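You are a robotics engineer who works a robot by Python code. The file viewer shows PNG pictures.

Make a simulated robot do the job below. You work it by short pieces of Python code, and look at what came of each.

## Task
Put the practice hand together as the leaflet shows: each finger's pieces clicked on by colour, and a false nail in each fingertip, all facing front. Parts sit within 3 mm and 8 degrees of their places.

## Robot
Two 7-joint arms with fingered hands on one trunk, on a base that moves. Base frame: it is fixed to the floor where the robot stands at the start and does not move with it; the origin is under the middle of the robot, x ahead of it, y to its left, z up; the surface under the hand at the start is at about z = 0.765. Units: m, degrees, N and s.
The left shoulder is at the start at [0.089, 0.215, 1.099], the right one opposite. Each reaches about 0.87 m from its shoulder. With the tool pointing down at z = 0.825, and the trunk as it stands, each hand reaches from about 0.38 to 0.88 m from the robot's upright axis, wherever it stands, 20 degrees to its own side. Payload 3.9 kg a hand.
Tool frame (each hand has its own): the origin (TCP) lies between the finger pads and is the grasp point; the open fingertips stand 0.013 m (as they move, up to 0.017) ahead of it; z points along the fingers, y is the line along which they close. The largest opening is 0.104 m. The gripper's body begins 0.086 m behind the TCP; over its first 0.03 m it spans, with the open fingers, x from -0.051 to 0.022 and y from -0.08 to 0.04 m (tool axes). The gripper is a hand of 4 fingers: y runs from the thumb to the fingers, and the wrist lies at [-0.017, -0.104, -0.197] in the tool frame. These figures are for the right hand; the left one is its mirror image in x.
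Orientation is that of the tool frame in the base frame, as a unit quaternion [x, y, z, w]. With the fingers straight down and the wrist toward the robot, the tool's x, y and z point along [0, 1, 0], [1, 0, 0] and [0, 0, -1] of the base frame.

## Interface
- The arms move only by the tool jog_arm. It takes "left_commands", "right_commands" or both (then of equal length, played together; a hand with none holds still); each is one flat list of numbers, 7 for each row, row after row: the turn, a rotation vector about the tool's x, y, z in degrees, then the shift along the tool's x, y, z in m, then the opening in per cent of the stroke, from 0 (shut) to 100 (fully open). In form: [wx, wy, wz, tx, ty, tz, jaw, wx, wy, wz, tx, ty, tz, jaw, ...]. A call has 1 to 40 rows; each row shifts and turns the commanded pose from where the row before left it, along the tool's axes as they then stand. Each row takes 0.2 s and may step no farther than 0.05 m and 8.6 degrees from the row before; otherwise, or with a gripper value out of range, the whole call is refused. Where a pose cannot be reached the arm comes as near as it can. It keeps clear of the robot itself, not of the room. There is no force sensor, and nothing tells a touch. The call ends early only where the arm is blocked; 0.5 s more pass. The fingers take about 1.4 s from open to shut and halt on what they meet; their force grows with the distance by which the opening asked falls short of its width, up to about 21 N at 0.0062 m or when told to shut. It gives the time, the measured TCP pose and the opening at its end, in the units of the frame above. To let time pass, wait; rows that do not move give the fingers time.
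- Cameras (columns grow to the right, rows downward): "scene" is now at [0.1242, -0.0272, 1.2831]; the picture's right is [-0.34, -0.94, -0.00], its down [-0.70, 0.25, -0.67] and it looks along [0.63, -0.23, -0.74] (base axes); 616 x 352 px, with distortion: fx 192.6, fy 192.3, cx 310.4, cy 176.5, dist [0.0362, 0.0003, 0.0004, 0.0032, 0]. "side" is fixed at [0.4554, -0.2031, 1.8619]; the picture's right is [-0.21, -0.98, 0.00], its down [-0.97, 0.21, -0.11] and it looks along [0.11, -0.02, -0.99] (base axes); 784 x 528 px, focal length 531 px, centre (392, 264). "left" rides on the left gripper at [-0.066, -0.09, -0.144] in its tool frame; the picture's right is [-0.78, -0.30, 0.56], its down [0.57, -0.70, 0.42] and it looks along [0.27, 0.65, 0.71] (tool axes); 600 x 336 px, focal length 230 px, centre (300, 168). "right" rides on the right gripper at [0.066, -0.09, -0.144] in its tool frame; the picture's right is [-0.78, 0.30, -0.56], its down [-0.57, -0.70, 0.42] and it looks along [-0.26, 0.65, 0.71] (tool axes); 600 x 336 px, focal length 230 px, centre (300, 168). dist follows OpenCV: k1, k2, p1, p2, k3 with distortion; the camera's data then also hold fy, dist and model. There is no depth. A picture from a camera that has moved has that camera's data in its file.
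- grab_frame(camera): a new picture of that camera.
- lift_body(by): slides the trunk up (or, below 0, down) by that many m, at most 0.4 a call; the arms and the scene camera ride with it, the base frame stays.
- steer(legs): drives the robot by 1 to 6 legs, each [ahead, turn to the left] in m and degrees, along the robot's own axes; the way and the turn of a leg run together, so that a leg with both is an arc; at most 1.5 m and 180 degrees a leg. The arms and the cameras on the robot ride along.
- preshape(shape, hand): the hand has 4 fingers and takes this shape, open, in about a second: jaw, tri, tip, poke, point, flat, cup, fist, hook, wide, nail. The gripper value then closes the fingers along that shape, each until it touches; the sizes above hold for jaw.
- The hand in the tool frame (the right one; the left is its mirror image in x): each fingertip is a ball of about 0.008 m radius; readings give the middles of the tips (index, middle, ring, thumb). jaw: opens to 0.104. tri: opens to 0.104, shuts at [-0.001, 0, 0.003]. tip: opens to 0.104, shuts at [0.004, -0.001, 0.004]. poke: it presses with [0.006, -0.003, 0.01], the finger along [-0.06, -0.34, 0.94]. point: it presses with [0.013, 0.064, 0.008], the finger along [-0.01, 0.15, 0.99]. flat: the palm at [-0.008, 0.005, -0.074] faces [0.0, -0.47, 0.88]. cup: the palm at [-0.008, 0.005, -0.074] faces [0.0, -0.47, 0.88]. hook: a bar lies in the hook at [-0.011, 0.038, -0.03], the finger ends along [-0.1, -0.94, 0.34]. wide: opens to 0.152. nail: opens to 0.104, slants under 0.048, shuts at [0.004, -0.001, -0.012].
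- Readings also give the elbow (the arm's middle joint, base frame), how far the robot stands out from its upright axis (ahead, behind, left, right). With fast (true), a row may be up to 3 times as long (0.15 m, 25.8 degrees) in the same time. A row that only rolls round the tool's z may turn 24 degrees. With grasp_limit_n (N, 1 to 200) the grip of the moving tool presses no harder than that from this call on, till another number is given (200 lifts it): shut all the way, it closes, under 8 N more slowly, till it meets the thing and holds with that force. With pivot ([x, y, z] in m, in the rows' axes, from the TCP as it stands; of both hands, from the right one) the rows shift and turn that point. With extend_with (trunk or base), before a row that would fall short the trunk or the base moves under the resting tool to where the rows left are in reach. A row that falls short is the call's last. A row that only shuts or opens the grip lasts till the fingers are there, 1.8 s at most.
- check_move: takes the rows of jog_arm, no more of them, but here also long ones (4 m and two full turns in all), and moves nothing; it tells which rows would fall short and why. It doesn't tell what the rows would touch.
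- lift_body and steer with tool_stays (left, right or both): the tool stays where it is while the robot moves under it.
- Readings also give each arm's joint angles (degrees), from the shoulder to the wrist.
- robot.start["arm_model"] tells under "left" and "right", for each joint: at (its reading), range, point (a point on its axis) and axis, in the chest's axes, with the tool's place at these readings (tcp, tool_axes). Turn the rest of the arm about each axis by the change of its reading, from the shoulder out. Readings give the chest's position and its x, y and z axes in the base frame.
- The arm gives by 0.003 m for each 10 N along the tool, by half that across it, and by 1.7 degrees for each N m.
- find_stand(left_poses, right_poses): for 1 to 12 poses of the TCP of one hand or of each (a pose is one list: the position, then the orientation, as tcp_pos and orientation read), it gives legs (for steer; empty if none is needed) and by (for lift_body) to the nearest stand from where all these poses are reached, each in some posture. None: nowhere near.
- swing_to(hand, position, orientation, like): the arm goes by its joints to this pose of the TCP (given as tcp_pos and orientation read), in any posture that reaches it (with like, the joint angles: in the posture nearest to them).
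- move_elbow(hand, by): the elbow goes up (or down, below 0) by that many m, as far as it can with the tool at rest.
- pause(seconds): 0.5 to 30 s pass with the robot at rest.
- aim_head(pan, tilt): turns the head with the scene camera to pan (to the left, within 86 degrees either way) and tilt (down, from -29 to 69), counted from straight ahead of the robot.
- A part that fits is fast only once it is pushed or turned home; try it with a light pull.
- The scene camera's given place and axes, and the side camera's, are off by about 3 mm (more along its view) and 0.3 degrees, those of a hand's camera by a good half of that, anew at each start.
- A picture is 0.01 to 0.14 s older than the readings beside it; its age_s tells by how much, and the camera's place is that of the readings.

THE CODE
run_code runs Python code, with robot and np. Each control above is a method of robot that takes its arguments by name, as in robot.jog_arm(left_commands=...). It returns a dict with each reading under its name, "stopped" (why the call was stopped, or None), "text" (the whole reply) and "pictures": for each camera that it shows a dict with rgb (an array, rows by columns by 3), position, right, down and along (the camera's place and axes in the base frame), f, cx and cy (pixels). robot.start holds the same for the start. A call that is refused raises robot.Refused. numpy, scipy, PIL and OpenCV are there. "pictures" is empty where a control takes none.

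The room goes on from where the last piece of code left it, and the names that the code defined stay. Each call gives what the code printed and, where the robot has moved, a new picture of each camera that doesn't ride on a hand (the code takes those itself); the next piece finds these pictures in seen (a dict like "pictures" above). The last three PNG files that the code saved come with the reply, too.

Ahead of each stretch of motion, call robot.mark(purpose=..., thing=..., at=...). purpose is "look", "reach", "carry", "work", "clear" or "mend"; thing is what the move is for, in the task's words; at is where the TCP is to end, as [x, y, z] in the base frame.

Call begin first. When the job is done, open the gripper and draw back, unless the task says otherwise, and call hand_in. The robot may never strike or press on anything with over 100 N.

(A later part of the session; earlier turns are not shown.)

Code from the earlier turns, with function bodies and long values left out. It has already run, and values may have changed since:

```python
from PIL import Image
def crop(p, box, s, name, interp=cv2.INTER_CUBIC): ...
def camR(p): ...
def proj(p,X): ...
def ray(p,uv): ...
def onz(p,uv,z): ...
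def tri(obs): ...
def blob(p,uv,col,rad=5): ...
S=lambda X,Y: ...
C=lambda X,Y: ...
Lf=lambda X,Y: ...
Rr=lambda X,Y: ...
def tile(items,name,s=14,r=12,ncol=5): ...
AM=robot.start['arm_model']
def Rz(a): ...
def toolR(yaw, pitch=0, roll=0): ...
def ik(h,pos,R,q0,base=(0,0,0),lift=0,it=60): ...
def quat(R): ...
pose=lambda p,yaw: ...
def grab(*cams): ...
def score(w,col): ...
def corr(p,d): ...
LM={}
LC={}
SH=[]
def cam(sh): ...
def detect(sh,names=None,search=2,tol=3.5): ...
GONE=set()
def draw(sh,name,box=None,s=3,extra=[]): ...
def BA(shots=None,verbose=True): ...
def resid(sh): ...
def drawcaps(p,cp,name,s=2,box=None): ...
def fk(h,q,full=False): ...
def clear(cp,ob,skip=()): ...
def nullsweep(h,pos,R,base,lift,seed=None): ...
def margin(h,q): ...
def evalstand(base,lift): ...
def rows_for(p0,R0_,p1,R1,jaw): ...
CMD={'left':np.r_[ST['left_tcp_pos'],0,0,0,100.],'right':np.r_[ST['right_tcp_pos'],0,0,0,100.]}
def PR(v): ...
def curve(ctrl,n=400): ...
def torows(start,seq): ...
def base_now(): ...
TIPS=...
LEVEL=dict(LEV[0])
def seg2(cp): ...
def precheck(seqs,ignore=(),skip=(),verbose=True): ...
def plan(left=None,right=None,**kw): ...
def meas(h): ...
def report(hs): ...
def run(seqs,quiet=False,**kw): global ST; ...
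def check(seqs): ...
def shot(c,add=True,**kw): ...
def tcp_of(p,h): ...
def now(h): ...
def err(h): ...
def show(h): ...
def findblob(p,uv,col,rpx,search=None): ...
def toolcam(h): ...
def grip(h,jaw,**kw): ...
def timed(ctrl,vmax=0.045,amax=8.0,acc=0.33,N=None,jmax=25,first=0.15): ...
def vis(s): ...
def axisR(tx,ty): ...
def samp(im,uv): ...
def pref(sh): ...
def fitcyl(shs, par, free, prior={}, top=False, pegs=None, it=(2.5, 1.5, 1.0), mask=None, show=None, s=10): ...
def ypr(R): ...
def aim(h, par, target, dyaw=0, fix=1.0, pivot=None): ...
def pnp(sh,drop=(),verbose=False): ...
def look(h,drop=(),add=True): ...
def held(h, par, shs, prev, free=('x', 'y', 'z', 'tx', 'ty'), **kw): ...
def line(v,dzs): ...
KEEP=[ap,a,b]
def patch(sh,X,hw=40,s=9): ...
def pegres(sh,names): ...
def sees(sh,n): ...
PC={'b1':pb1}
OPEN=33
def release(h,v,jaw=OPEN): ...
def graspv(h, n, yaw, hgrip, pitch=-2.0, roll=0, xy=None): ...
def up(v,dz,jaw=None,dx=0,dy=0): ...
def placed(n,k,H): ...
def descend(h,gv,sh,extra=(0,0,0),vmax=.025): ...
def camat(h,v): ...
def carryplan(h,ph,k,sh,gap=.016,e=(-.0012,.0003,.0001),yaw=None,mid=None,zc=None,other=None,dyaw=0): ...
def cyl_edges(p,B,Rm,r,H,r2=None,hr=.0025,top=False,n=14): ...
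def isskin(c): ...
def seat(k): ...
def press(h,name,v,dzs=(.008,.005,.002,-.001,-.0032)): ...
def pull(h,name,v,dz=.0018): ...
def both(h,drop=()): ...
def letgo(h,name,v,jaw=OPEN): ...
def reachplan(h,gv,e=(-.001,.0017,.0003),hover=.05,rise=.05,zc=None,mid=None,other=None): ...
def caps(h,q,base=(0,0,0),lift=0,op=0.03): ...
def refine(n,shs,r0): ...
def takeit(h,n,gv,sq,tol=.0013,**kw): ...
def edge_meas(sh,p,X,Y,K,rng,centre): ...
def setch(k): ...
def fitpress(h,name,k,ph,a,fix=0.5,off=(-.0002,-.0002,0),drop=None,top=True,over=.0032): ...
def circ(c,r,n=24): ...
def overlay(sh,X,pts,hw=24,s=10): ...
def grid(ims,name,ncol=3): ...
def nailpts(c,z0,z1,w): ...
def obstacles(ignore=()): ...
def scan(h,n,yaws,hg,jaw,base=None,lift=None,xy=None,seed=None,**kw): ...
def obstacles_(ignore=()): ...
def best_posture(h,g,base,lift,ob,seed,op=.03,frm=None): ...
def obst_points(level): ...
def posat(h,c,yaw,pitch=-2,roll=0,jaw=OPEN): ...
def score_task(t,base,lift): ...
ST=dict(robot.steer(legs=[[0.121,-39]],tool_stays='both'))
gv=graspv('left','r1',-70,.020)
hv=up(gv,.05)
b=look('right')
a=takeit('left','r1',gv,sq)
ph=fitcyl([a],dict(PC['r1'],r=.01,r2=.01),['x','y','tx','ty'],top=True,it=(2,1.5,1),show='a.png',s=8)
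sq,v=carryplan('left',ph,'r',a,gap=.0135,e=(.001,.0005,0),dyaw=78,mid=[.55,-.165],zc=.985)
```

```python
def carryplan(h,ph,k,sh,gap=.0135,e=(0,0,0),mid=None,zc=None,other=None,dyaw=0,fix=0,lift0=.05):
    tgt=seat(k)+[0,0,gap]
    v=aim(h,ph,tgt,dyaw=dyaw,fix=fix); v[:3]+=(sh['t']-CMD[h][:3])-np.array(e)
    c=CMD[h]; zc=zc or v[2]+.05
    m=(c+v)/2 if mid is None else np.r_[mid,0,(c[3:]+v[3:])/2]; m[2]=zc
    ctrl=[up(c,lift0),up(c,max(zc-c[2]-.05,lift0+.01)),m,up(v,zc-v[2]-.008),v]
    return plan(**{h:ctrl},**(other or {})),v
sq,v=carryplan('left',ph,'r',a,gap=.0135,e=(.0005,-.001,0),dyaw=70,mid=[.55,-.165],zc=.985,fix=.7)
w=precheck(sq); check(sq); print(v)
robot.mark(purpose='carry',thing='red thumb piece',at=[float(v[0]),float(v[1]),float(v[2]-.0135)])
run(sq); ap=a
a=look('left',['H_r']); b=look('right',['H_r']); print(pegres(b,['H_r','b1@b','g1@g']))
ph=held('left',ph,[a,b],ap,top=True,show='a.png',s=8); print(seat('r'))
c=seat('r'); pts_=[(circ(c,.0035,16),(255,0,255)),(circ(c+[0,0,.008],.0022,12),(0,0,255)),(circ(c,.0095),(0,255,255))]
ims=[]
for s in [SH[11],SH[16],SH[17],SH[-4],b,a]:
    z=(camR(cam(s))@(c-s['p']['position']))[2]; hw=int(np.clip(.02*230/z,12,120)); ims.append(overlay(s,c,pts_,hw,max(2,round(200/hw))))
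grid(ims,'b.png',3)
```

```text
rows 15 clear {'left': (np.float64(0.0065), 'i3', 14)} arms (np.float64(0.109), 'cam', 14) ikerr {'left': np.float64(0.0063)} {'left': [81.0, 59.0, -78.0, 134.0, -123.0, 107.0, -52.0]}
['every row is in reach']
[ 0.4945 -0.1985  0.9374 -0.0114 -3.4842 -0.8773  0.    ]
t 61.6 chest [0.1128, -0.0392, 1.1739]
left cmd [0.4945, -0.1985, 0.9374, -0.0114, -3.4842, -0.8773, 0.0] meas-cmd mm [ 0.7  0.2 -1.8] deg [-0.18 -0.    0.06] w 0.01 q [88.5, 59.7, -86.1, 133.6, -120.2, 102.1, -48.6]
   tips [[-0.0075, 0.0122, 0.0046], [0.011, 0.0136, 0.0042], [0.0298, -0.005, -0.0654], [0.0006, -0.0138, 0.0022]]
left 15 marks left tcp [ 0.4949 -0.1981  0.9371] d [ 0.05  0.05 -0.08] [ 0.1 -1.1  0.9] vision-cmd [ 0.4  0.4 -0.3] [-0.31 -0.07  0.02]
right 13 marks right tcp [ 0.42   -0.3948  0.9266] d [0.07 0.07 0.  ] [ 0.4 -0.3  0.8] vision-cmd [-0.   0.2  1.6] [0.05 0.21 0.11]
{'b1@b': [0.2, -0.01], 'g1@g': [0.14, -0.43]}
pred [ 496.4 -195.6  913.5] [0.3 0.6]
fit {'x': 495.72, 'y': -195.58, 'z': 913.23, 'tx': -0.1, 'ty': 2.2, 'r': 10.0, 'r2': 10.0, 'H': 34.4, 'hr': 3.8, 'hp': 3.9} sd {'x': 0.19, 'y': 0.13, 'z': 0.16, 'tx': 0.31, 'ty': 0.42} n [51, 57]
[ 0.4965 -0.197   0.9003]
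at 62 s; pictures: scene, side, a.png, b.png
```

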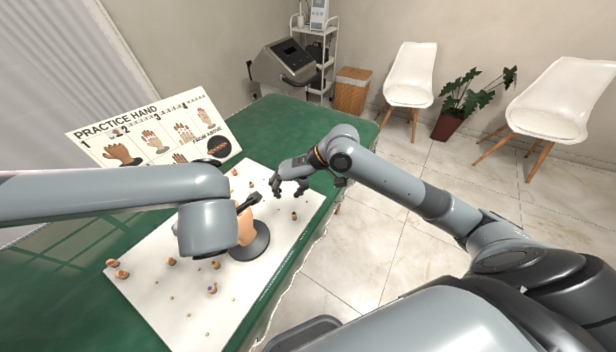

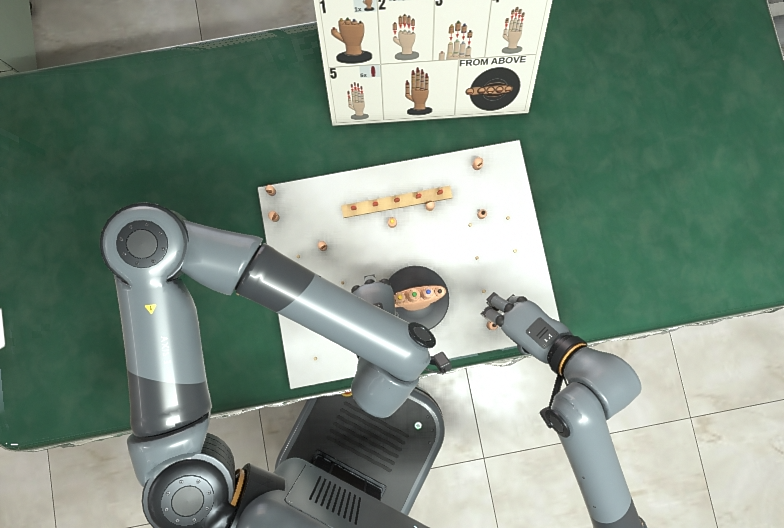

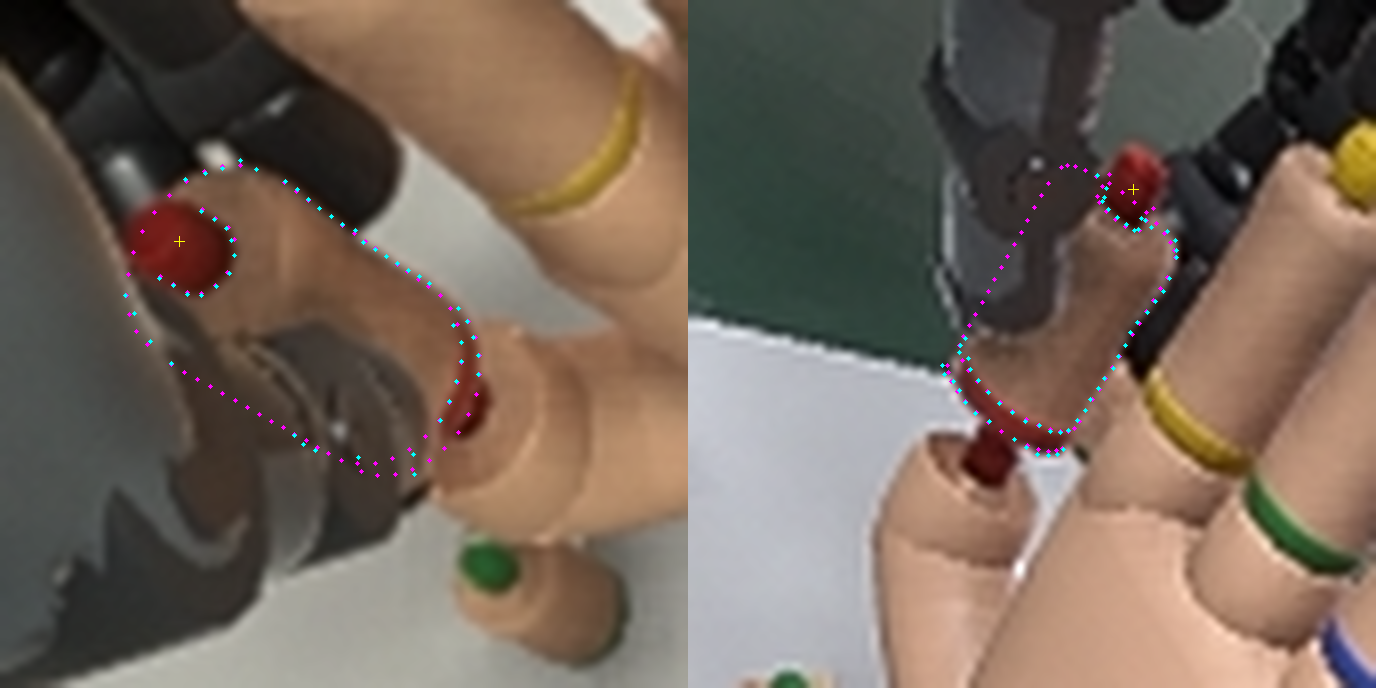

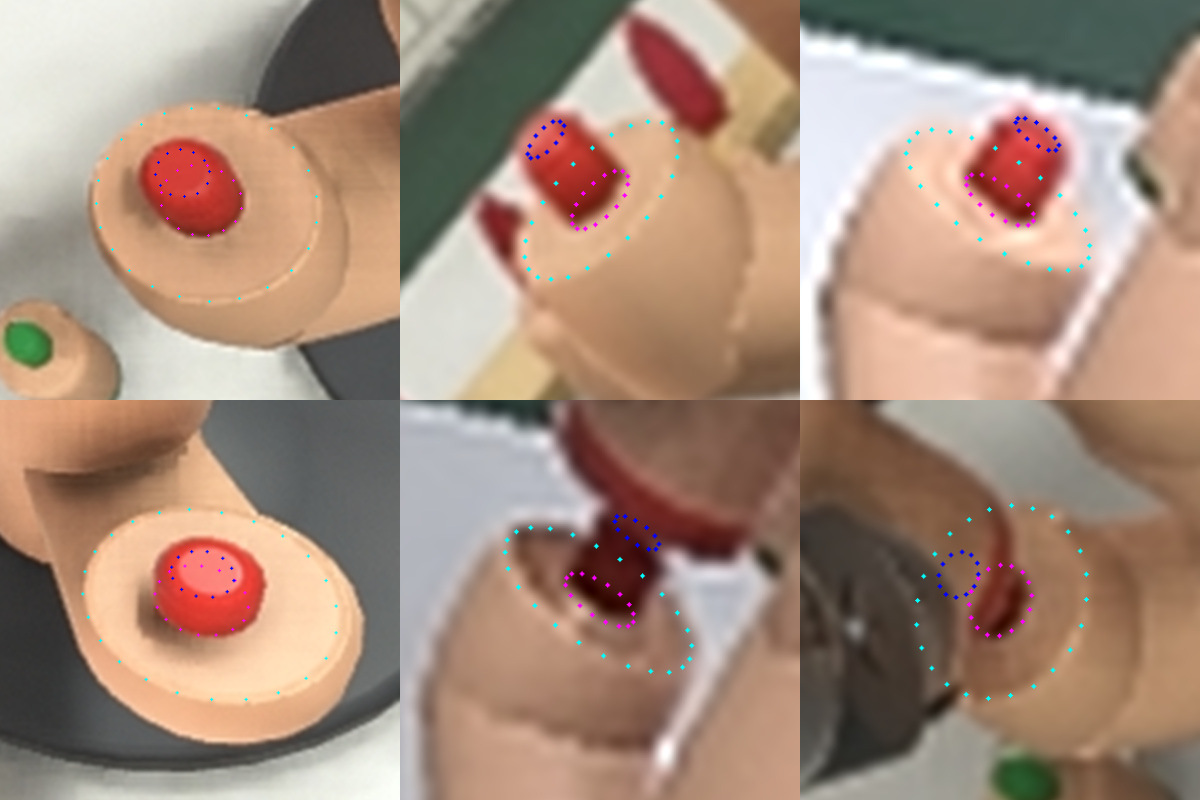

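```python
LM['H_r'][2]+=.0003
def fitpress(h,name,k,ph,a,fix=0.5,off=(-.0002,-.0001,0),drop=None,top=True,over=.0032,pulldz=.0023):
    s=seat(k)+np.array(off); v=aim(h,ph,s,fix=fix); g0=ph['z']-s[2]
    dz=[max(g0-.0015,.0105)]+[x for x in(.0095,.007,.004,.001,-.0015)]+[-over]
    e0=a['t'][2]-CMD[h][2]
    press(h,name,v,dz); drop=drop or ['H_'+k]
    a2,b2=both(h,drop); p2=held(h,ph,[a2,b2],a,top=top,it=(1.5,1)); ims=[b2]
    give=a2['t'][2]-CMD[h][2]-e0; print('arm gave mm',round(give*1e3,1))
    ok=False; a3=a2
    if abs(p2['z']-s[2])<.0013 and give>.0015:
        v=up(v,give-over+.0003)
        pull(h,name,v,pulldz); a3,b3=both(h,drop); p3=held(h,p2,[a3,b3],a2,top=top,it=(1.5,1)); ims.append(b3)
        lag=a3['t'][2]-a2['t'][2]; back=e0-(a3['t'][2]-CMD[h][2]); ok=abs(p3['z']-p2['z'])<.0007 and lag<.0013 and back>.0012
        print('under the pull mm: piece rose',round((p3['z']-p2['z'])*1e3,2),'hand rose',round(lag*1e3,2),'arm held back',round(back*1e3,2))
    Image.fromarray(np.hstack([patch(x,seat(k)+[0,0,.012],32,7) for x in ims+[a3]])).save('a.png'); print('seat',seat(k),'OK' if ok else 'NOT OK')
    return v,ok
v,ok=fitpress('left','red thumb piece','r',ph,a,fix=.7)
```

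```text
left 13 marks left tcp [ 0.4946 -0.1998  0.9253] d [-0.1   0.06 -0.02] [-0.9  0.9 -0.2] vision-cmd [0.2 0.4 3.8] [-0.05 -0.12  0.07]
right 12 marks right tcp [ 0.4193 -0.3941  0.9262] d [ 0.14 -0.03  0.03] [-1.  -0.4  0.6] vision-cmd [-0.7  0.9  1.2] [0.06 0.19 0.16]
pred [ 496.  -197.1  901.5] [0.2 0.6]
fit {'x': 496.42, 'y': -196.53, 'z': 901.73, 'tx': 0.3, 'ty': 1.1, 'r': 10.0, 'r2': 10.0, 'H': 34.4, 'hr': 3.8, 'hp': 3.9} sd {'x': 0.18, 'y': 0.13, 'z': 0.18, 'tx': 0.3, 'ty': 0.38} n [55, 56]
arm gave mm 4.1
left 13 marks left tcp [ 0.4949 -0.1997  0.9263] d [ 0.03  0.08 -0.  ] [-1.3  0.8  0.5] vision-cmd [ 0.5  0.4 -1.9] [0.09 0.25 0.03]
right 12 marks right tcp [ 0.4203 -0.3948  0.9258] d [ 0.11 -0.02  0.01] [-0.4 -0.4  0. ] vision-cmd [0.3 0.2 0.8] [0.11 0.29 0.16]
pred [ 496.6 -196.4  902.7] [0.4 1.4]
fit {'x': 496.62, 'y': -196.54, 'z': 901.58, 'tx': -0.1, 'ty': 1.6, 'r': 10.0, 'r2': 10.0, 'H': 34.4, 'hr': 3.8, 'hp': 3.9} sd {'x': 0.17, 'y': 0.13, 'z': 0.18, 'tx': 0.29, 'ty': 0.38} n [56, 55]
under the pull mm: piece rose -0.15 hand rose 0.97 arm held back 1.63
seat [ 0.4965 -0.197   0.9006] OK
at 64 s; pictures: scene, side, a.png
```

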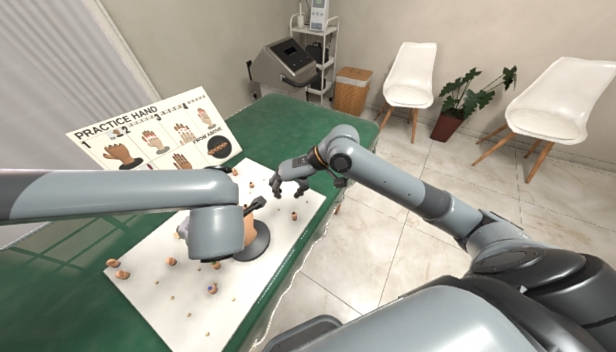

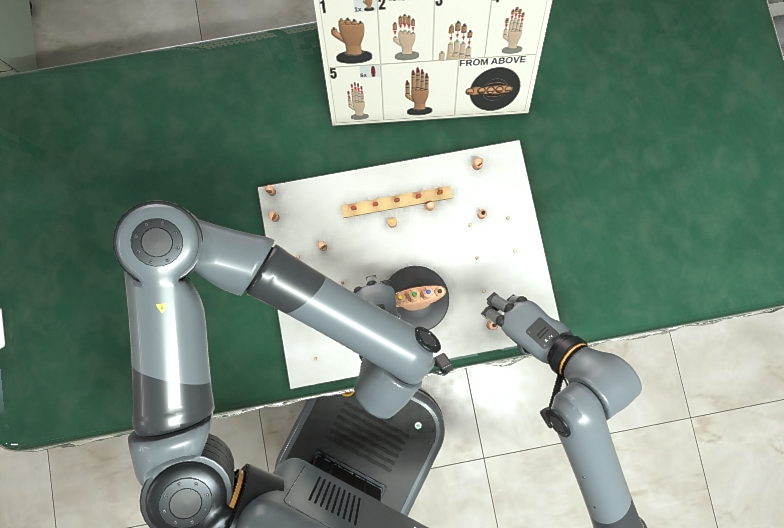

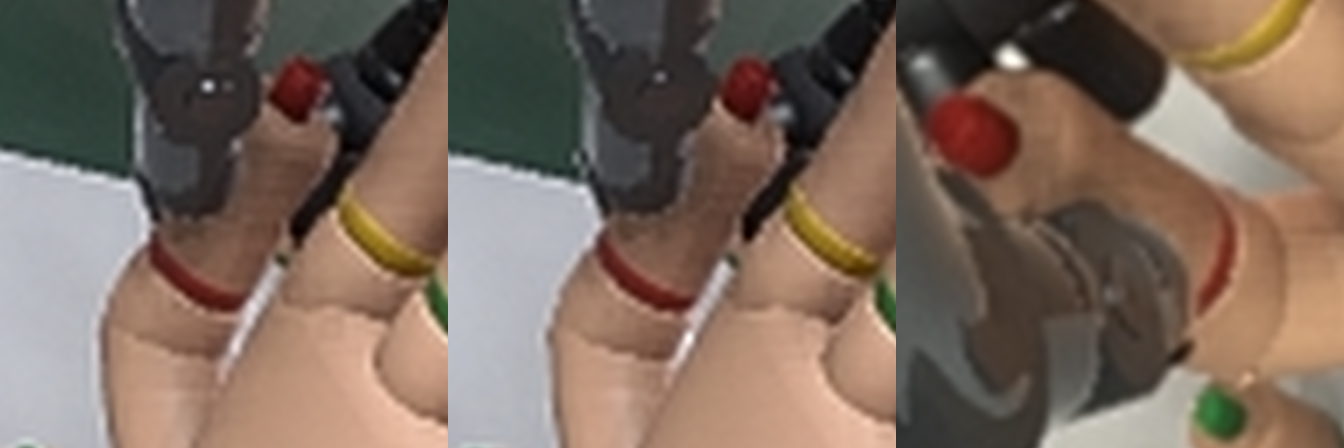

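```python
letgo('left','red thumb piece',v,30); placed('r1','r',.0344+.0005)
scan('left','b2',[-40,-25,-10,5],.016,30)
scan('right','k1',[-10,10,30],.018,30)
gk=graspv('right','k1',15,.019); hk=up(gk,.045)
wl=np.array([.48,-.115,.93,-20,-2,0,OPEN]); c=CMD['left']
sq=plan(left=[up(c,.03),up(c,.04,dy=.025),wl],right=[up(hk,.04),hk])
precheck(sq); check(sq)
print(proj(camat('left',wl),np.array([seat('k'),seat('k')+[0,0,.05],[.4116,-.4023,.8]])))
```

```text
-40 ik 0.0109 margin 3 [ 133.  -20. -144.  141. -151.   60.   30.] arm 111.7 j7 hand 10.7 m2
-25 ik 0.0002 margin 3 [ 109.   36. -138.  141. -149.   73.  -20.] arm 106.7 j7 hand 7.9 i2
-10 ik 0.0 margin 4 [  78.   60. -110.  140. -149.   91.  -41.] arm 97.6 wrist hand 13.3 i2
5 ik 0.0 margin 9 [  76.   56. -105.  135. -140.   98.  -31.] arm 78.2 wrist hand 21.4 i2
-10 ik 0.0 margin 17 [  2.  35. -38. 127.  14. -67.  23.] arm 142.6 j7 hand 73.4 i2
10 ik 0.0 margin 18 [  6.  42. -36. 126.  36. -62.   2.] arm 154.6 j7 hand 64.5 i2
30 ik 0.0 margin 22 [ 13.  46. -35. 122.  58. -63. -21.] arm 161.0 j7 hand 58.8 i2
rows 7 clear {'left': (np.float64(0.0044), 'm3', 0), 'right': (np.float64(0.0253), 'i3', 6)} arms (np.float64(0.106), 'cam', 0) ikerr {'left': np.float64(0.0355), 'right': np.float64(0.0001)} {'left': [167.0, 3.0, -144.0, 141.0, -105.0, 18.0, -14.0], 'right': [11.0, 46.0, -33.0, 130.0, 46.0, -66.0, 1.0]}
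['left hand would fall short: row 5, 6 (row 5: joint 4 at its end (1 is at the shoulder); short by 0.017 m and 5.0 degrees; the last pose is in reach with the trunk moved by 0.1 m; with extend_with the robot looks for a place from which the rows are in reach)']
[[439.2677  27.3445]
 [427.8698 -39.2895]
 [617.2049  63.3665]]
at 66 s; pictures: scene, side
```

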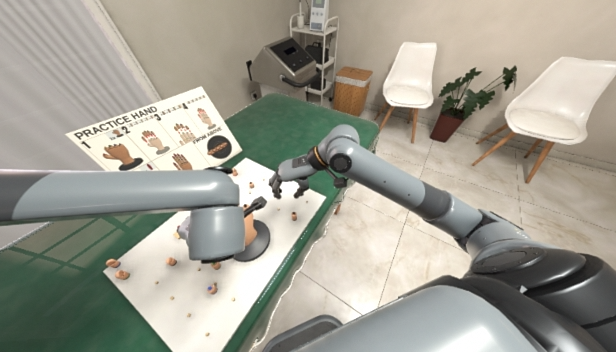

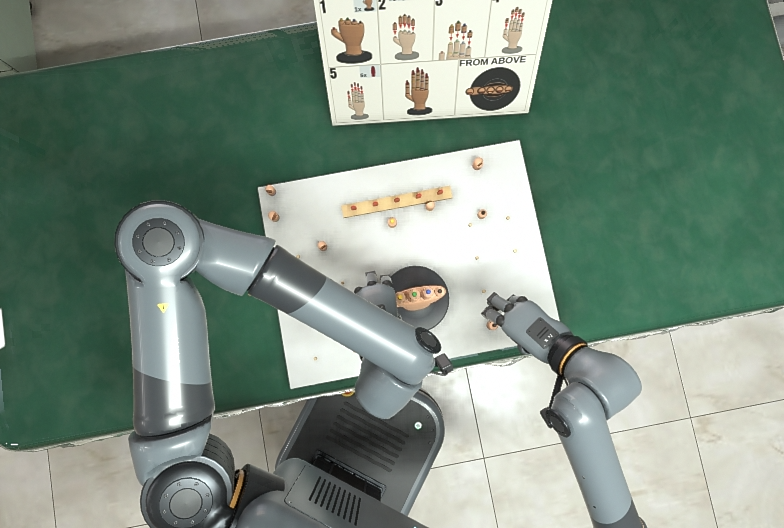

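```python
def simulate(h,ctrl_list,base,lift,q0,ob=None,op=.03):
    q=np.array(q0,float); out=[]
    for ctrl in ctrl_list:
        seq=timed(ctrl); mm=(99,); em=0; cl=(9,)
        for v_ in seq:
            q,e=ik(h,*PR(v_),q,base,lift,40); em=max(em,e); rg=np.array(AM[h]['range']); m=np.minimum(q-rg[:,0],rg[:,1]-q)
            if m.min()<mm[0]: mm=(round(m.min()),int(m.argmin()+1))
            if ob is not None:
                c=clear(caps(h,q,base,lift,op),ob)
                if c[0]<cl[0]: cl=c
        out.append(f'[e{em*1e3:.0f} m{mm[0]}@j{mm[1]} c{cl[0]*1e3:.0f}{cl[1] if len(cl)>1 else ""}]')
    return ' '.join(out),q
base,lift=base_now(); qL=ST['left_joint angles']
ob=obstacles(['b2','g2'])
for dl in (.06,.10,.14):
  for yaw in (-15,0,15):
    c=up(CMD['left'],dl); gb=graspv('left','b2',yaw,.016); gg=graspv('left','g2',yaw-5,.016,roll=-8)
    pb=posat('left',seat('b')+[0,0,.03],0); pg=posat('left',seat('g')+[0,0,.03],0,roll=-8)
    segs=[[c,up(c,0,dy=.06),up(gb,.12),gb],[gb,up(gb,.1),[.50,-.15,1.0,0,-2,0,0],up(pb,.05,dy=.04),up(pb,.03),pb],[pb,up(pb,.05),[.51,-.17,1.05,0,-2,-8,30],up(gg,.17,dy=.01),gg],[gg,up(gg,.17,dy=.01),up(pg,.05,dy=.05),up(pg,.03),pg]]
    print(dl,yaw,simulate('left',segs,base,lift+dl,qL,ob)[0])
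```

```text
0.06 -15 [e16 m3@j4 c20i3] [e13 m3@j2 c19m3] [e13 m3@j3 c22palm1] [e8 m3@j3 c21m3]
0.06 0 [e0 m3@j4 c20i3] [e0 m4@j4 c19m3] [e0 m3@j4 c20palm1] [e0 m4@j4 c21m3]
0.06 15 [e0 m3@j4 c20i3] [e0 m4@j4 c19m3] [e0 m3@j4 c14thb] [e0 m5@j4 c14thb]
0.1 -15 [e0 m3@j4 c42i1] [e0 m3@j3 c19m3] [e3 m3@j3 c22palm1] [e0 m3@j3 c21m3]
0.1 0 [e0 m3@j4 c43i3] [e0 m7@j4 c19m3] [e0 m3@j4 c20palm1] [e0 m4@j4 c21m3]
0.1 15 [e0 m3@j4 c43i3] [e0 m6@j4 c19m3] [e0 m3@j4 c14thb] [e0 m5@j4 c14thb]
0.14 -15 [e0 m3@j4 c42i1] [e0 m9@j4 c19m3] [e0 m3@j5 c22palm1] [e0 m3@j5 c21m3]
0.14 0 [e0 m3@j4 c50i1] [e0 m9@j4 c19m3] [e0 m3@j5 c20palm1] [e0 m3@j5 c21m3]
0.14 15 [e0 m4@j4 c52palm1] [e0 m10@j4 c19m3] [e0 m5@j4 c14thb] [e0 m7@j4 c14thb]
at 66 s; pictures: none, as the robot has not moved
```

```python
KP=np.array([seat('k'),seat('k')+[0,0,.06],seat('b'),seat('b')+[0,0,.05],LM['s6'],LM['s4']])
ob=obstacles()
for v_ in ([.68,-.2,.95,-65,0,-20,30],[.66,-.22,.95,-65,-10,-25,30],[.65,-.24,.96,-70,-10,-30,30],[.68,-.25,.96,-70,-10,-35,30],[.66,-.25,.96,-60,-10,-40,30]):
    q=camat('left',v_); d=seat('k')-q['position']; c=CMD['left']
    print(v_,q['position'],round(np.linalg.norm(d),3),np.degrees([np.arctan2(d[1],d[0]),np.arcsin(d[2]/np.linalg.norm(d))]).round(),proj(q,KP).round().astype(int).tolist())
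    print('    ',*simulate('left',[[c,up(c,.035),up(c,.05,dx=.05,dy=.01),np.array(v_,float)]],base,lift,qL,ob))
```

```text
[0.68, -0.2, 0.95, -65, 0, -20, 30] [ 0.6296 -0.1255  1.1074] 0.284 [-128.  -39.] [[526, 119], [569, 51], [581, 83], [652, -9], [462, 142], [371, 148]]
     [e73 m3@j7 c4m3] [  12.5963   73.9073  -10.3127  101.2299  -93.3925   58.1799 -169.    ]
[0.66, -0.22, 0.95, -65, -10, -25, 30] [ 0.6054 -0.1215  1.0921] 0.266 [-122.  -38.] [[514, 163], [548, 98], [561, 128], [613, 43], [460, 188], [367, 185]]
     [e75 m3@j7 c4m3] [   3.5568   71.1515   -5.314   105.065   -93.5123   46.7911 -169.    ]
[0.65, -0.24, 0.96, -70, -10, -30, 30] [ 0.6159 -0.1329  1.1022] 0.27 [-126.  -40.] [[482, 189], [512, 134], [524, 163], [568, 94], [430, 205], [344, 201]]
     [e127 m3@j7 c4m3] [   9.9156   82.2972  -19.9682  102.6326  -77.368    38.575  -169.    ]
[0.68, -0.25, 0.96, -70, -10, -35, 30] [ 0.6575 -0.1387  1.1013] 0.287 [-135.  -37.] [[514, 211], [558, 159], [574, 190], [638, 125], [440, 220], [353, 211]]
     [e140 m3@j7 c4m3] [  13.4929   76.1106  -21.2206   95.5532  -75.7902   43.4371 -169.    ]
[0.66, -0.25, 0.96, -60, -10, -40, 30] [ 0.6291 -0.1381  1.0992] 0.271 [-130.  -39.] [[502, 249], [553, 200], [562, 235], [636, 175], [436, 247], [348, 221]]
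     [e68 m3@j7 c4m3] [   7.4912   45.6681    2.7464   97.7168  -99.8389   61.7198 -169.    ]
at 66 s; pictures: none, as the robot has not moved
```

```python
rng_=np.random.default_rng(0); qR=ST['right_joint angles']
RP=[]
for g in (posat('right',seat('k')+[0,0,.019],-8),posat('right',seat('b')+[0,0,.05],-8),graspv('right','b2',20,.016),up(graspv('right','b2',20,.016),.12)):
    q=np.array(qR,float)
    for t in np.linspace(.1,1,9): q,e=ik('right',*PR(CMD['right']+(g-CMD['right'])*t),q,base,lift)
    print(round(e,4),q.round(),round(margin('right',q))); RP.append(seg2(caps('right',q,base,lift)[1:]))
found=[]
KP=np.array([seat('k'),seat('k')+[0,0,.025],seat('b'),seat('b')+[0,0,.02]])
for i in range(6000):
    v_=np.array([rng_.uniform(.5,.78),rng_.uniform(-.36,-.08),rng_.uniform(.88,1.06),rng_.uniform(-80,10),rng_.uniform(-35,15),rng_.uniform(-30,25),30])
    q=camat('left',v_); d=seat('k')-q['position']; az=np.degrees(np.arctan2(d[1],d[0]))
    if np.linalg.norm(d)>.31 or -118<az<-62 or d@q['along']<.05: continue
    uv=proj(q,KP)
    if not((uv[:,0]>345)&(uv[:,0]<585)&(uv[:,1]>12)&(uv[:,1]<325)).all(): continue
    qq=np.array(qL,float); c=up(CMD['left'],.04)
    for t in np.linspace(.2,1,5): qq,e=ik('left',*PR(c+(v_-c)*t),qq,base,lift,30)
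    if e>5e-4 or margin('left',qq)<8: continue
    cp=caps('left',qq,base,lift); c1=clear(cp,ob)[0]; c2=[clear(cp[1:],x)[0] for x in RP]
    if c1>.025 and min(c2[:2])>.03: found.append((np.abs(qq-qL).sum(),v_,az,np.linalg.norm(d),margin('left',qq),c1,c2))
for f_ in sorted(found,key=lambda f:f[0])[:12]: print(round(f_[0]),f_[1].round(3),round(f_[2]),round(f_[3],2),round(f_[4]),round(f_[5],3),np.round(f_[6],3))
```

```text
0.0 [ 33.  26. -50. 130.  21. -92.  42.] 14
0.0 [  48.   25.  -47.  132.   33. -103.   51.] 12
0.0 [ 17.  11. -71. 114.   6. -71.  23.] 30
0.0 [ 35.  11. -68. 126.  19. -87.  33.] 18
171 [  0.615  -0.242   1.052 -19.284   5.513 -13.236  30.   ] -126 0.29 26 0.105 [0.08  0.046 0.174 0.109]
209 [  0.641  -0.233   1.04  -33.476   8.096  -6.836  30.   ] -134 0.29 33 0.127 [0.107 0.067 0.183 0.118]
238 [  0.635  -0.31    1.056 -61.651  -2.311   2.933  30.   ] -128 0.27 23 0.134 [0.084 0.034 0.199 0.121]
245 [  0.607  -0.219   0.988 -29.494  14.467 -23.176  30.   ] -123 0.27 28 0.08 [0.082 0.075 0.123 0.074]
252 [  0.623  -0.28    1.006 -47.432  -4.025 -23.62   30.   ] -123 0.25 31 0.096 [0.061 0.052 0.17  0.112]
254 [  0.628  -0.255   1.054 -47.527   2.415 -15.353  30.   ] -123 0.3 29 0.12 [0.093 0.064 0.191 0.124]
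260 [  0.636  -0.255   1.043 -55.538   3.852  -8.281  30.   ] -125 0.29 18 0.126 [0.099 0.073 0.191 0.128]
263 [  0.607  -0.21    1.015 -37.513  11.989 -21.911  30.   ] -118 0.29 28 0.094 [0.088 0.081 0.138 0.074]
266 [  0.628  -0.318   1.055 -64.79    0.397  -6.024  30.   ] -141 0.28 12 0.13 [0.081 0.053 0.22  0.143]
271 [  0.626  -0.298   0.996 -57.724 -10.76  -18.944  30.   ] -121 0.23 28 0.098 [0.061 0.041 0.157 0.096]
272 [  0.625  -0.3     1.052 -47.582   7.84  -21.493  30.   ] -149 0.3 24 0.121 [0.074 0.05  0.208 0.154]
274 [  0.627  -0.239   0.992 -42.882   8.09  -21.901  30.   ] -127 0.26 26 0.099 [0.085 0.076 0.145 0.101]
at 66 s; pictures: none, as the robot has not moved
```

```python
c=CMD['left']; wl=np.array([.685,-.165,.94,-25,-2,0,28])
gk=graspv('right','k1',12,.019); hk=up(gk,.045); hk[:3]-=[0,.0005,.0005]
sq=plan(left=[up(c,.03),up(c,.045,dx=.02,dy=.005),[.6,-.17,.975,-10,-2,0,30],wl],right=[up(hk,.04),hk])
precheck(sq); check(sq); print(sq['left'][:,:4])
```

```text
rows 9 clear {'left': (np.float64(0.0044), 'm3', 0), 'right': (np.float64(0.0248), 'i3', 8)} arms (np.float64(0.106), 'cam', 0) ikerr {'left': np.float64(0.0002), 'right': np.float64(0.0001)} {'left': [87.0, 93.0, -94.0, 120.0, -121.0, 56.0, -105.0], 'right': [10.0, 46.0, -33.0, 131.0, 43.0, -66.0, 4.0]}
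['every row is in reach']
[[  0.4945  -0.2001   0.9318  -0.0336]
 [  0.4969  -0.1995   0.9504  -0.0336]
 [  0.5192  -0.1936   0.9689  -0.9651]
 [  0.5566  -0.1827   0.9729  -4.9475]
 [  0.5946  -0.1743   0.9694 -10.0704]
 [  0.6322  -0.1693   0.9595 -15.9762]
 [  0.6621  -0.1665   0.9491 -21.0032]
 [  0.6796  -0.1653   0.9422 -24.043 ]
 [  0.685   -0.165    0.94   -25.    ]]
at 66 s; pictures: scene, side
```

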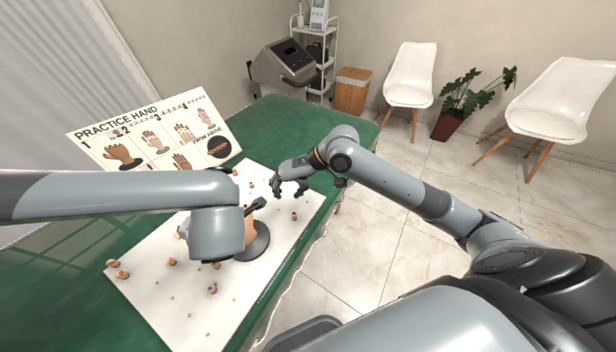

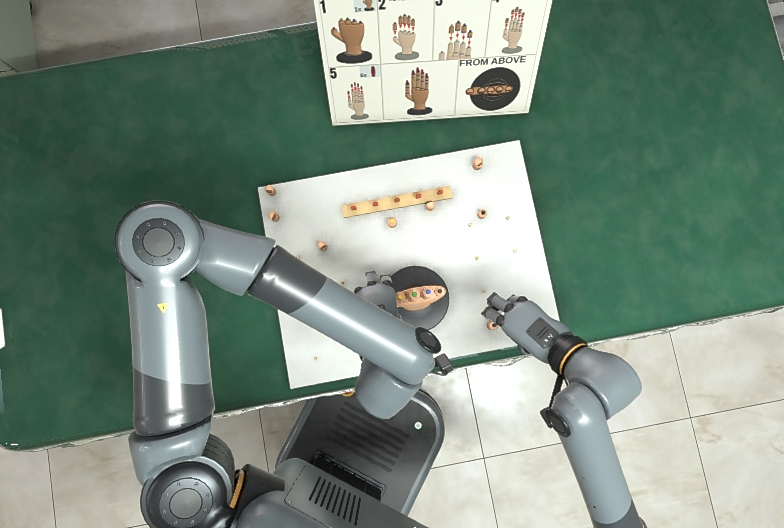

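```python
_pre=precheck
def precheck(seqs,ignore=(),skip=(),verbose=True):
    s2={}
    for h,s in seqs.items():
        f=np.vstack([CMD[h],s]); s2[h]=np.array([f[i]+(f[i+1]-f[i])*t for i in range(len(s)) for t in (.34,.67,1)])
    return _pre(s2,ignore,skip,verbose)
sq=plan(left=[up(c,.035),up(c,.05,dx=.015,dy=.005),[.6,-.17,.98,-10,-2,0,30],wl],right=[up(hk,.04),hk])
w=precheck(sq)
robot.mark(purpose='reach',thing='long black finger piece (left hand draws back)',at=[float(x) for x in gk[:3]])
run(sq); a=look('left'); b=look('right'); print(pegres(b,['k1']))
cv=BA(); print({n:LM[n] for n in LM if n[0]=='H' or '@' in n or n in('k1','s0','s9')})
draw(a,'a.png',None,2); draw(b,'b.png',None,2);
```

```text
rows 27 clear {'left': (np.float64(0.0043), 'm3', 1), 'right': (np.float64(0.0248), 'i3', 26)} arms (np.float64(0.104), 'cam', 0) ikerr {'left': np.float64(0.0002), 'right': np.float64(0.0001)} {'left': [87.0, 93.0, -94.0, 120.0, -121.0, 56.0, -105.0], 'right': [10.0, 45.0, -33.0, 131.0, 42.0, -66.0, 4.0]}
t 67.9 chest [0.1122, -0.0397, 1.1766]
left cmd [0.685, -0.165, 0.94, -25.0, -2.0, 0.0, 28.0] meas-cmd mm [ 0.8  0.5 -1.1] deg [ 0.2   0.05 -0.  ] w 0.0303 q [85.2, 92.7, -92.0, 119.9, -121.0, 56.0, -106.1]
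   tips [[-0.0084, 0.024, 0.0041], [0.011, 0.0213, 0.0042], [0.0292, -0.0065, -0.054], [-0.0001, -0.0231, 0.0029]]
right cmd [0.4096, -0.4025, 0.8492, 12.0, -2.0, 0.0, 33.0] meas-cmd mm [-0.7 -0.2  1.5] deg [ 0.18  0.15 -0.14] w 0.0349 q [10.3, 46.1, -33.4, 131.2, 42.9, -66.2, 4.3]
   tips [[0.0093, 0.0249, 0.0039], [-0.0109, 0.025, 0.0039], [-0.0294, -0.0078, -0.0547], [0.0, -0.0254, 0.003]]
left 9 marks left tcp [ 0.6861 -0.1643  0.9392] d [0.04 0.01 0.05] [-1.1 -0.2  0.2] vision-cmd [ 1.1  0.7 -0.8] [ 0.23 -0.02 -0.19]
right 7 marks right tcp [ 0.4094 -0.4015  0.851 ] d [ 0.01 -0.06 -0.03] [ 0.5 -2.3  0.3] vision-cmd [-0.1  1.   1.8] [ 0.09  0.13 -0.05]
{'k1': [0.03, 0.28]}
chi2/n 0.13
left [-0.11  0.07  0.02] [ 1.2 -0.2  0.9] +- [0.8 0.8 0.9]
right [ 0.08  0.02 -0.13] [ 0.1 -0.3 -2.3] +- [0.9 0.9 0.9]
side [ 0.19  0.24 -0.19] [ 0.3  2.4 -1.6] +- [1.7 1.8 1.8]
scene [-0.23  0.09  0.11] [0.3 3.5 2.7] +- [2.  2.1 2.2]
{'H_r': array([ 0.495 , -0.1975,  0.9037]), 'H_y': array([ 0.4958, -0.2289,  0.9407]), 'H_g': array([ 0.4936, -0.2533,  0.9451]), 'H_b': array([ 0.4932, -0.2774,  0.9415]), 'H_k': array([ 0.4928, -0.3012,  0.9332]), 'k1': array([ 0.4102, -0.4033,  0.8167]), 's0': array([ 0.5585, -0.0472,  0.7837]), 's9': array([ 0.4082, -0.4829,  0.7837]), 'b1@b': array([ 0.4925, -0.2778,  0.9847]), 'g1@g': array([ 0.4937, -0.253 ,  0.9905]), 'y1@y': array([ 0.4958, -0.2289,  0.9792]), 'r1@r': array([ 0.4965, -0.197 ,  0.9394])}
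at 68 s; pictures: scene, side, a.png, b.png
```

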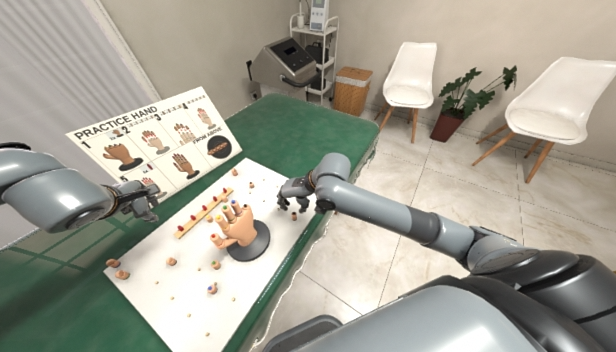

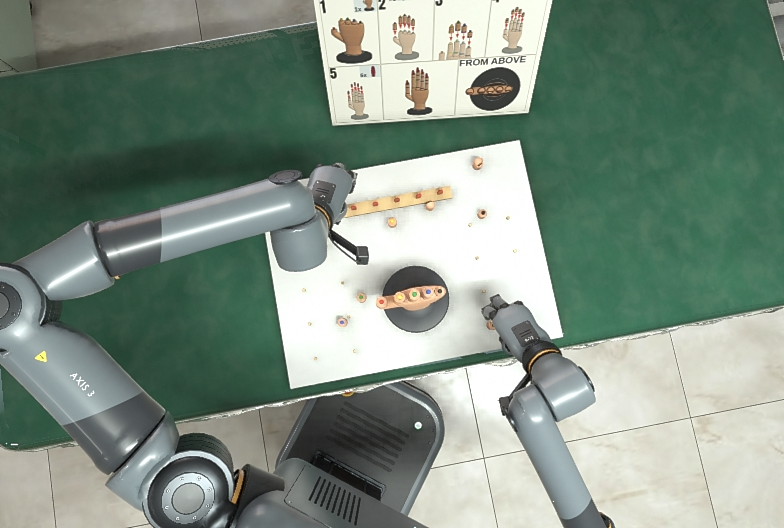

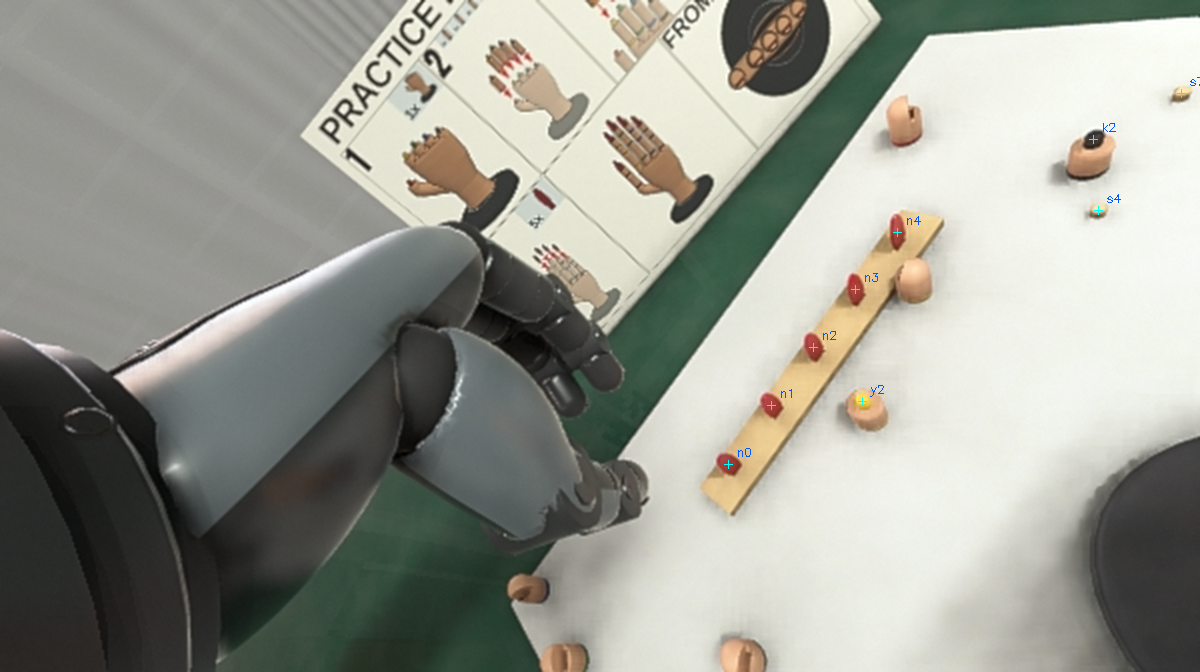

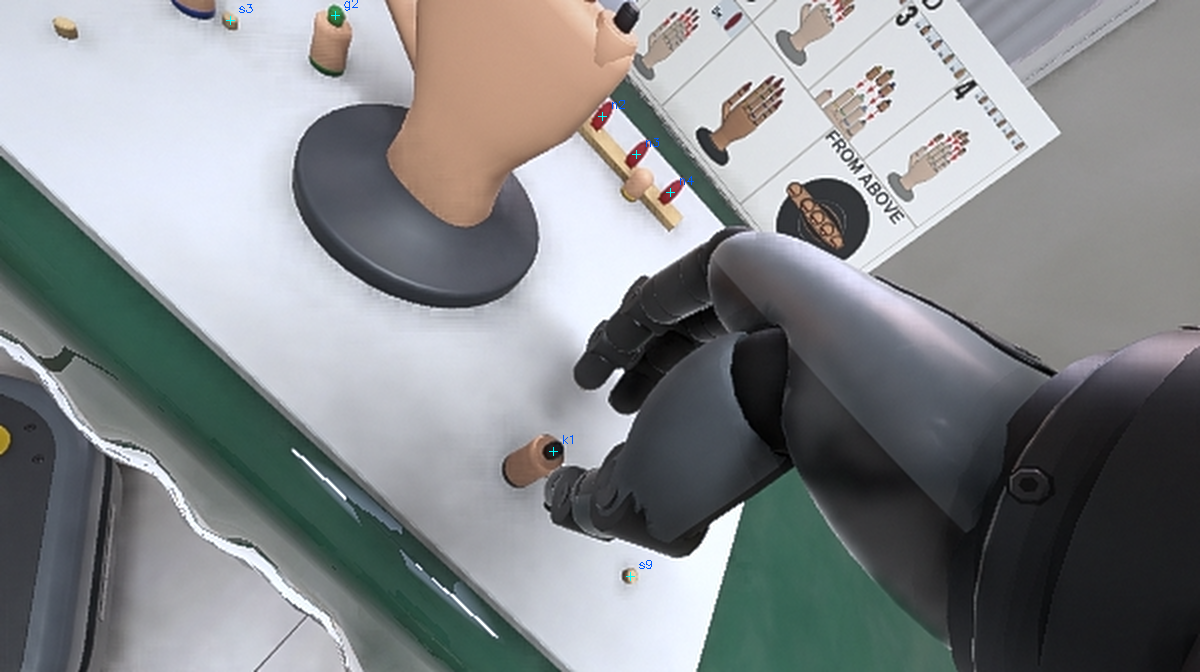

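```python
sh_=np.array([-.00145,-.0005,-.0005])
for n in ('H_y','y1@y','r1@r'): LM[n]=LM[n]+sh_
for n in TIPS: TIPS[n]=TIPS[n]+sh_[:2]
MATZ=LM['s0'][2]-.0024; print(MATZ)
TOP={'r':'r1@r','y':'y1@y','g':'g1@g','b':'b1@b','k':'H_k'}
def seat(k): return LM[TOP[k]]-[0,0,.0039]
def placed(n,k,H,xy=None):
    old=TOP[k]; GONE.add(old); LEVEL[k]+=H; TOP[k]=n+'@'+k; LM[TOP[k]]=LM[old]+[0,0,H]; LC[TOP[k]]=k
    if xy is not None: LM[TOP[k]][:2]=xy
GC={'left':np.array([.0012,.0009,.0035]),'right':np.array([-.001,.0014,.0035])}
def posat(h,c,yaw,pitch=-2,roll=0,jaw=OPEN):
    return np.r_[np.array(c)-toolR(yaw,pitch,roll)@GC[h],yaw,pitch,roll,jaw]
def graspv(h,n,yaw,hgrip,pitch=-2.,roll=0,xy=None):
    return posat(h,[*(LM[n][:2] if xy is None else xy),MATZ+hgrip],yaw,pitch,roll)
for s in SH+KEEP:
    if s['cam'] in('left','right'):
        if not any(s is x for x in SH): pnp(s,[n for n in s['obs'] if n in('H_y','r1')])
        s['t'],s['R']=tcp_of(corr(s['p'],s['d']),s['cam'])
def refine(n,shs,r0,free=('x','y','H','r'),**kw):
    par=dict(x=LM[n][0],y=LM[n][1],z=MATZ,tx=0,ty=0,r=r0,r2=r0,H=LM[n][2]-MATZ-.0039,hr=.0038,hp=.0039)
    return fitcyl(shs,par,list(free),top=True,it=(1.5,1,1),pegs=[s['obs'].get(n) for s in shs],**kw)
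setch('k'); shs=[s for s in SH if sees(s,'k1')]; shs=[shs[i] for i in (1,2,3,4)]+[b]
PC['k1']=refine('k1',shs,.0088,('x','y','H','r','r2'),show='a.png',s=8)
gk=graspv('right','k1',12,.019,xy=(PC['k1']['x'],PC['k1']['y'])); vis(b)
sq=descend('right',gk,b); precheck(sq,ignore=['k1'])
b=takeit('right','k1',gk,sq)
ph=fitcyl([b],PC['k1'],['x','y','tx','ty'],top=True,it=(2,1.5,1),show='b.png',s=8); ph['tcp']=b['t']
print('in tool',b['R'].T@(np.array([ph['x'],ph['y'],ph['z']])+axisR(ph['tx'],ph['ty'])@[0,0,.019]-b['t']))
```

```text
0.7813297228040236
fit {'x': 410.17, 'y': -403.11, 'z': 781.33, 'tx': 0.0, 'ty': 0.0, 'r': 8.69, 'r2': 9.08, 'H': 31.76, 'hr': 3.8, 'hp': 3.9} sd {'x': 0.02, 'y': 0.03, 'H': 0.13, 'r': 0.03, 'r2': 0.04} n [75, 62, 76, 64, 73]
right tcp [ 0.4089 -0.4023  0.8506] d [ 0.01 -0.01 -0.  ] [ 0.4 -1.1  0.3] vision-cmd [-0.7  0.2  1.3] [ 0.08  0.09 -0.09]
rows 15 clear {'right': (np.float64(0.0627), 'i2', 14)} arms (np.float64(0.258), 'cam', 0) ikerr {'right': np.float64(0.0001)} {'right': [8.0, 44.0, -37.0, 126.0, 39.0, -60.0, 1.0]}
right 4 marks right tcp [ 0.4083 -0.4038  0.8027] d [-0.05 -0.03 -0.1 ] [ 0.5  0.3 -0.1] vision-cmd [-0.9 -1.2  0.3] [0.   0.17 0.05]
off mm [-0.2 -1.3 -1.1]
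Traceback (most recent call last):
  File "code68", line 27, in <module>
    b=takeit('right','k1',gk,sq)
  File "code42", line 23, in takeit
    if np.abs(d[:2]).max()>tol or abs(d[2])>.002: raise RuntimeError('off')
                                                  ^^^^^^^^^^^^^^^^^^^^^^^^^
RuntimeError: off
at 69 s; pictures: scene, side
```

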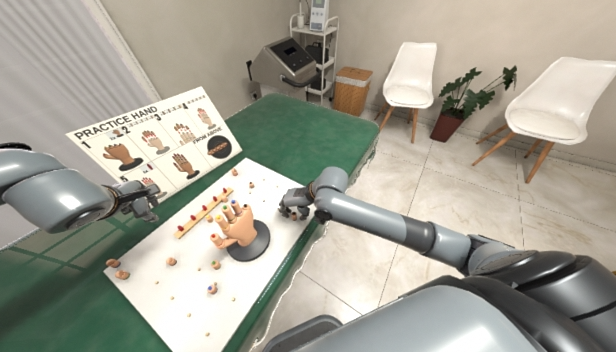

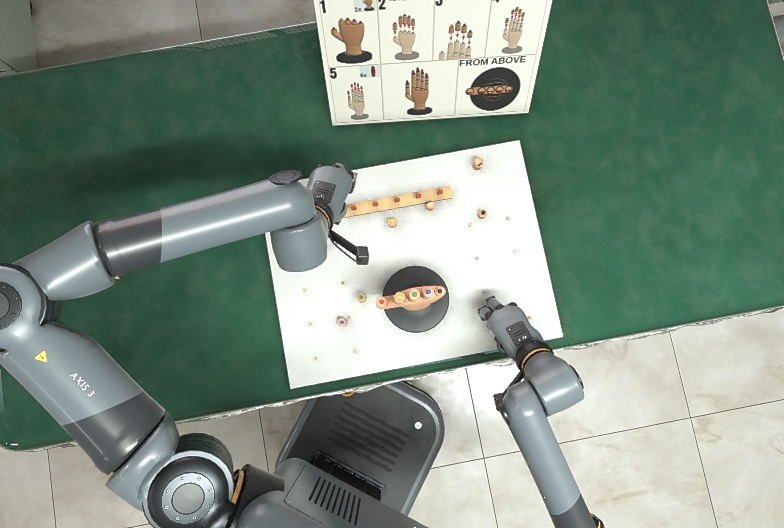

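```python
def centre(h,n,hg,tol=.0009,show=None,top=True):
    s=look(h,add=False); q=fitcyl([s],{k:v_ for k,v_ in PC[n].items()},['x','y'],top=top,it=(2,1.5,1),show=show,s=8)
    d=np.array([q['x'],q['y'],MATZ+hg])-(s['t']+s['R']@GC[h]); print('piece - grip centre mm',(d*1e3).round(1))
    return s,q,d
def closeon(h,n,d,tol=.0009,**kw):
    rows=[]; w=CMD[h].copy()
    if np.linalg.norm(d[:2])>tol: w[:2]+=d[:2]; rows.append(w.copy())
    w[6]=0; rows.append(w); run({h:np.array(rows)},**kw); GONE.add(n); return look(h,add=False)
def ingrip(h,ph,s,hg): print('in tool',(s['R'].T@(np.array([ph['x'],ph['y'],ph['z']])+axisR(ph['tx'],ph['ty'])@[0,0,hg]-s['t'])*1e3).round(1))
s,q,d=centre('right','k1',.019,show='a.png')
assert np.linalg.norm(d[:2])<.003
b=closeon('right','k1',d)
ph=fitcyl([b],q,['x','y','tx','ty'],top=True,it=(2,1.5,1),show='b.png',s=8); ph['tcp']=b['t']; ingrip('right',ph,b,.019)
```

```text
right 4 marks right tcp [ 0.4083 -0.4038  0.8027] d [-0.05 -0.03 -0.11] [ 0.5  0.3 -0.1] vision-cmd [-0.9 -1.2  0.3] [0.   0.17 0.06]
fit {'x': 410.32, 'y': -403.53, 'z': 781.33, 'tx': 0.0, 'ty': 0.0, 'r': 8.69, 'r2': 9.08, 'H': 31.76, 'hr': 3.8, 'hp': 3.9} sd {'x': 0.08, 'y': 0.06} n [71]
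piece - grip centre mm [0.3 0.9 1.1]
t 72.1 chest [0.1125, -0.0394, 1.1766]
right cmd [0.4095, -0.4017, 0.8025, 12.0, -2.0, 0.0, 0.0] meas-cmd mm [-0.1 -0.9  1.3] deg [0.18 0.14 0.02] w 0.0076 q [7.7, 44.5, -36.8, 126.2, 39.2, -60.2, 1.5]
   tips [[0.0084, 0.0096, 0.0037], [-0.0112, 0.0111, 0.004], [-0.03, -0.0048, -0.064], [0.0004, -0.0138, 0.0034]]
right 4 marks right tcp [ 0.4088 -0.4026  0.8031] d [-0.09 -0.04 -0.07] [0.2 0.3 1. ] vision-cmd [-0.7 -0.9  0.6] [0.05 0.1  0.08]
fit {'x': 409.92, 'y': -404.34, 'z': 781.33, 'tx': 1.6, 'ty': -2.1, 'r': 8.69, 'r2': 9.08, 'H': 31.76, 'hr': 3.8, 'hp': 3.9} sd {'x': 0.21, 'y': 0.11, 'tx': 0.33, 'ty': 0.55} n [39]
in tool [-2.3 -0.2  2.8]
at 72 s; pictures: scene, side, a.png, b.png
```

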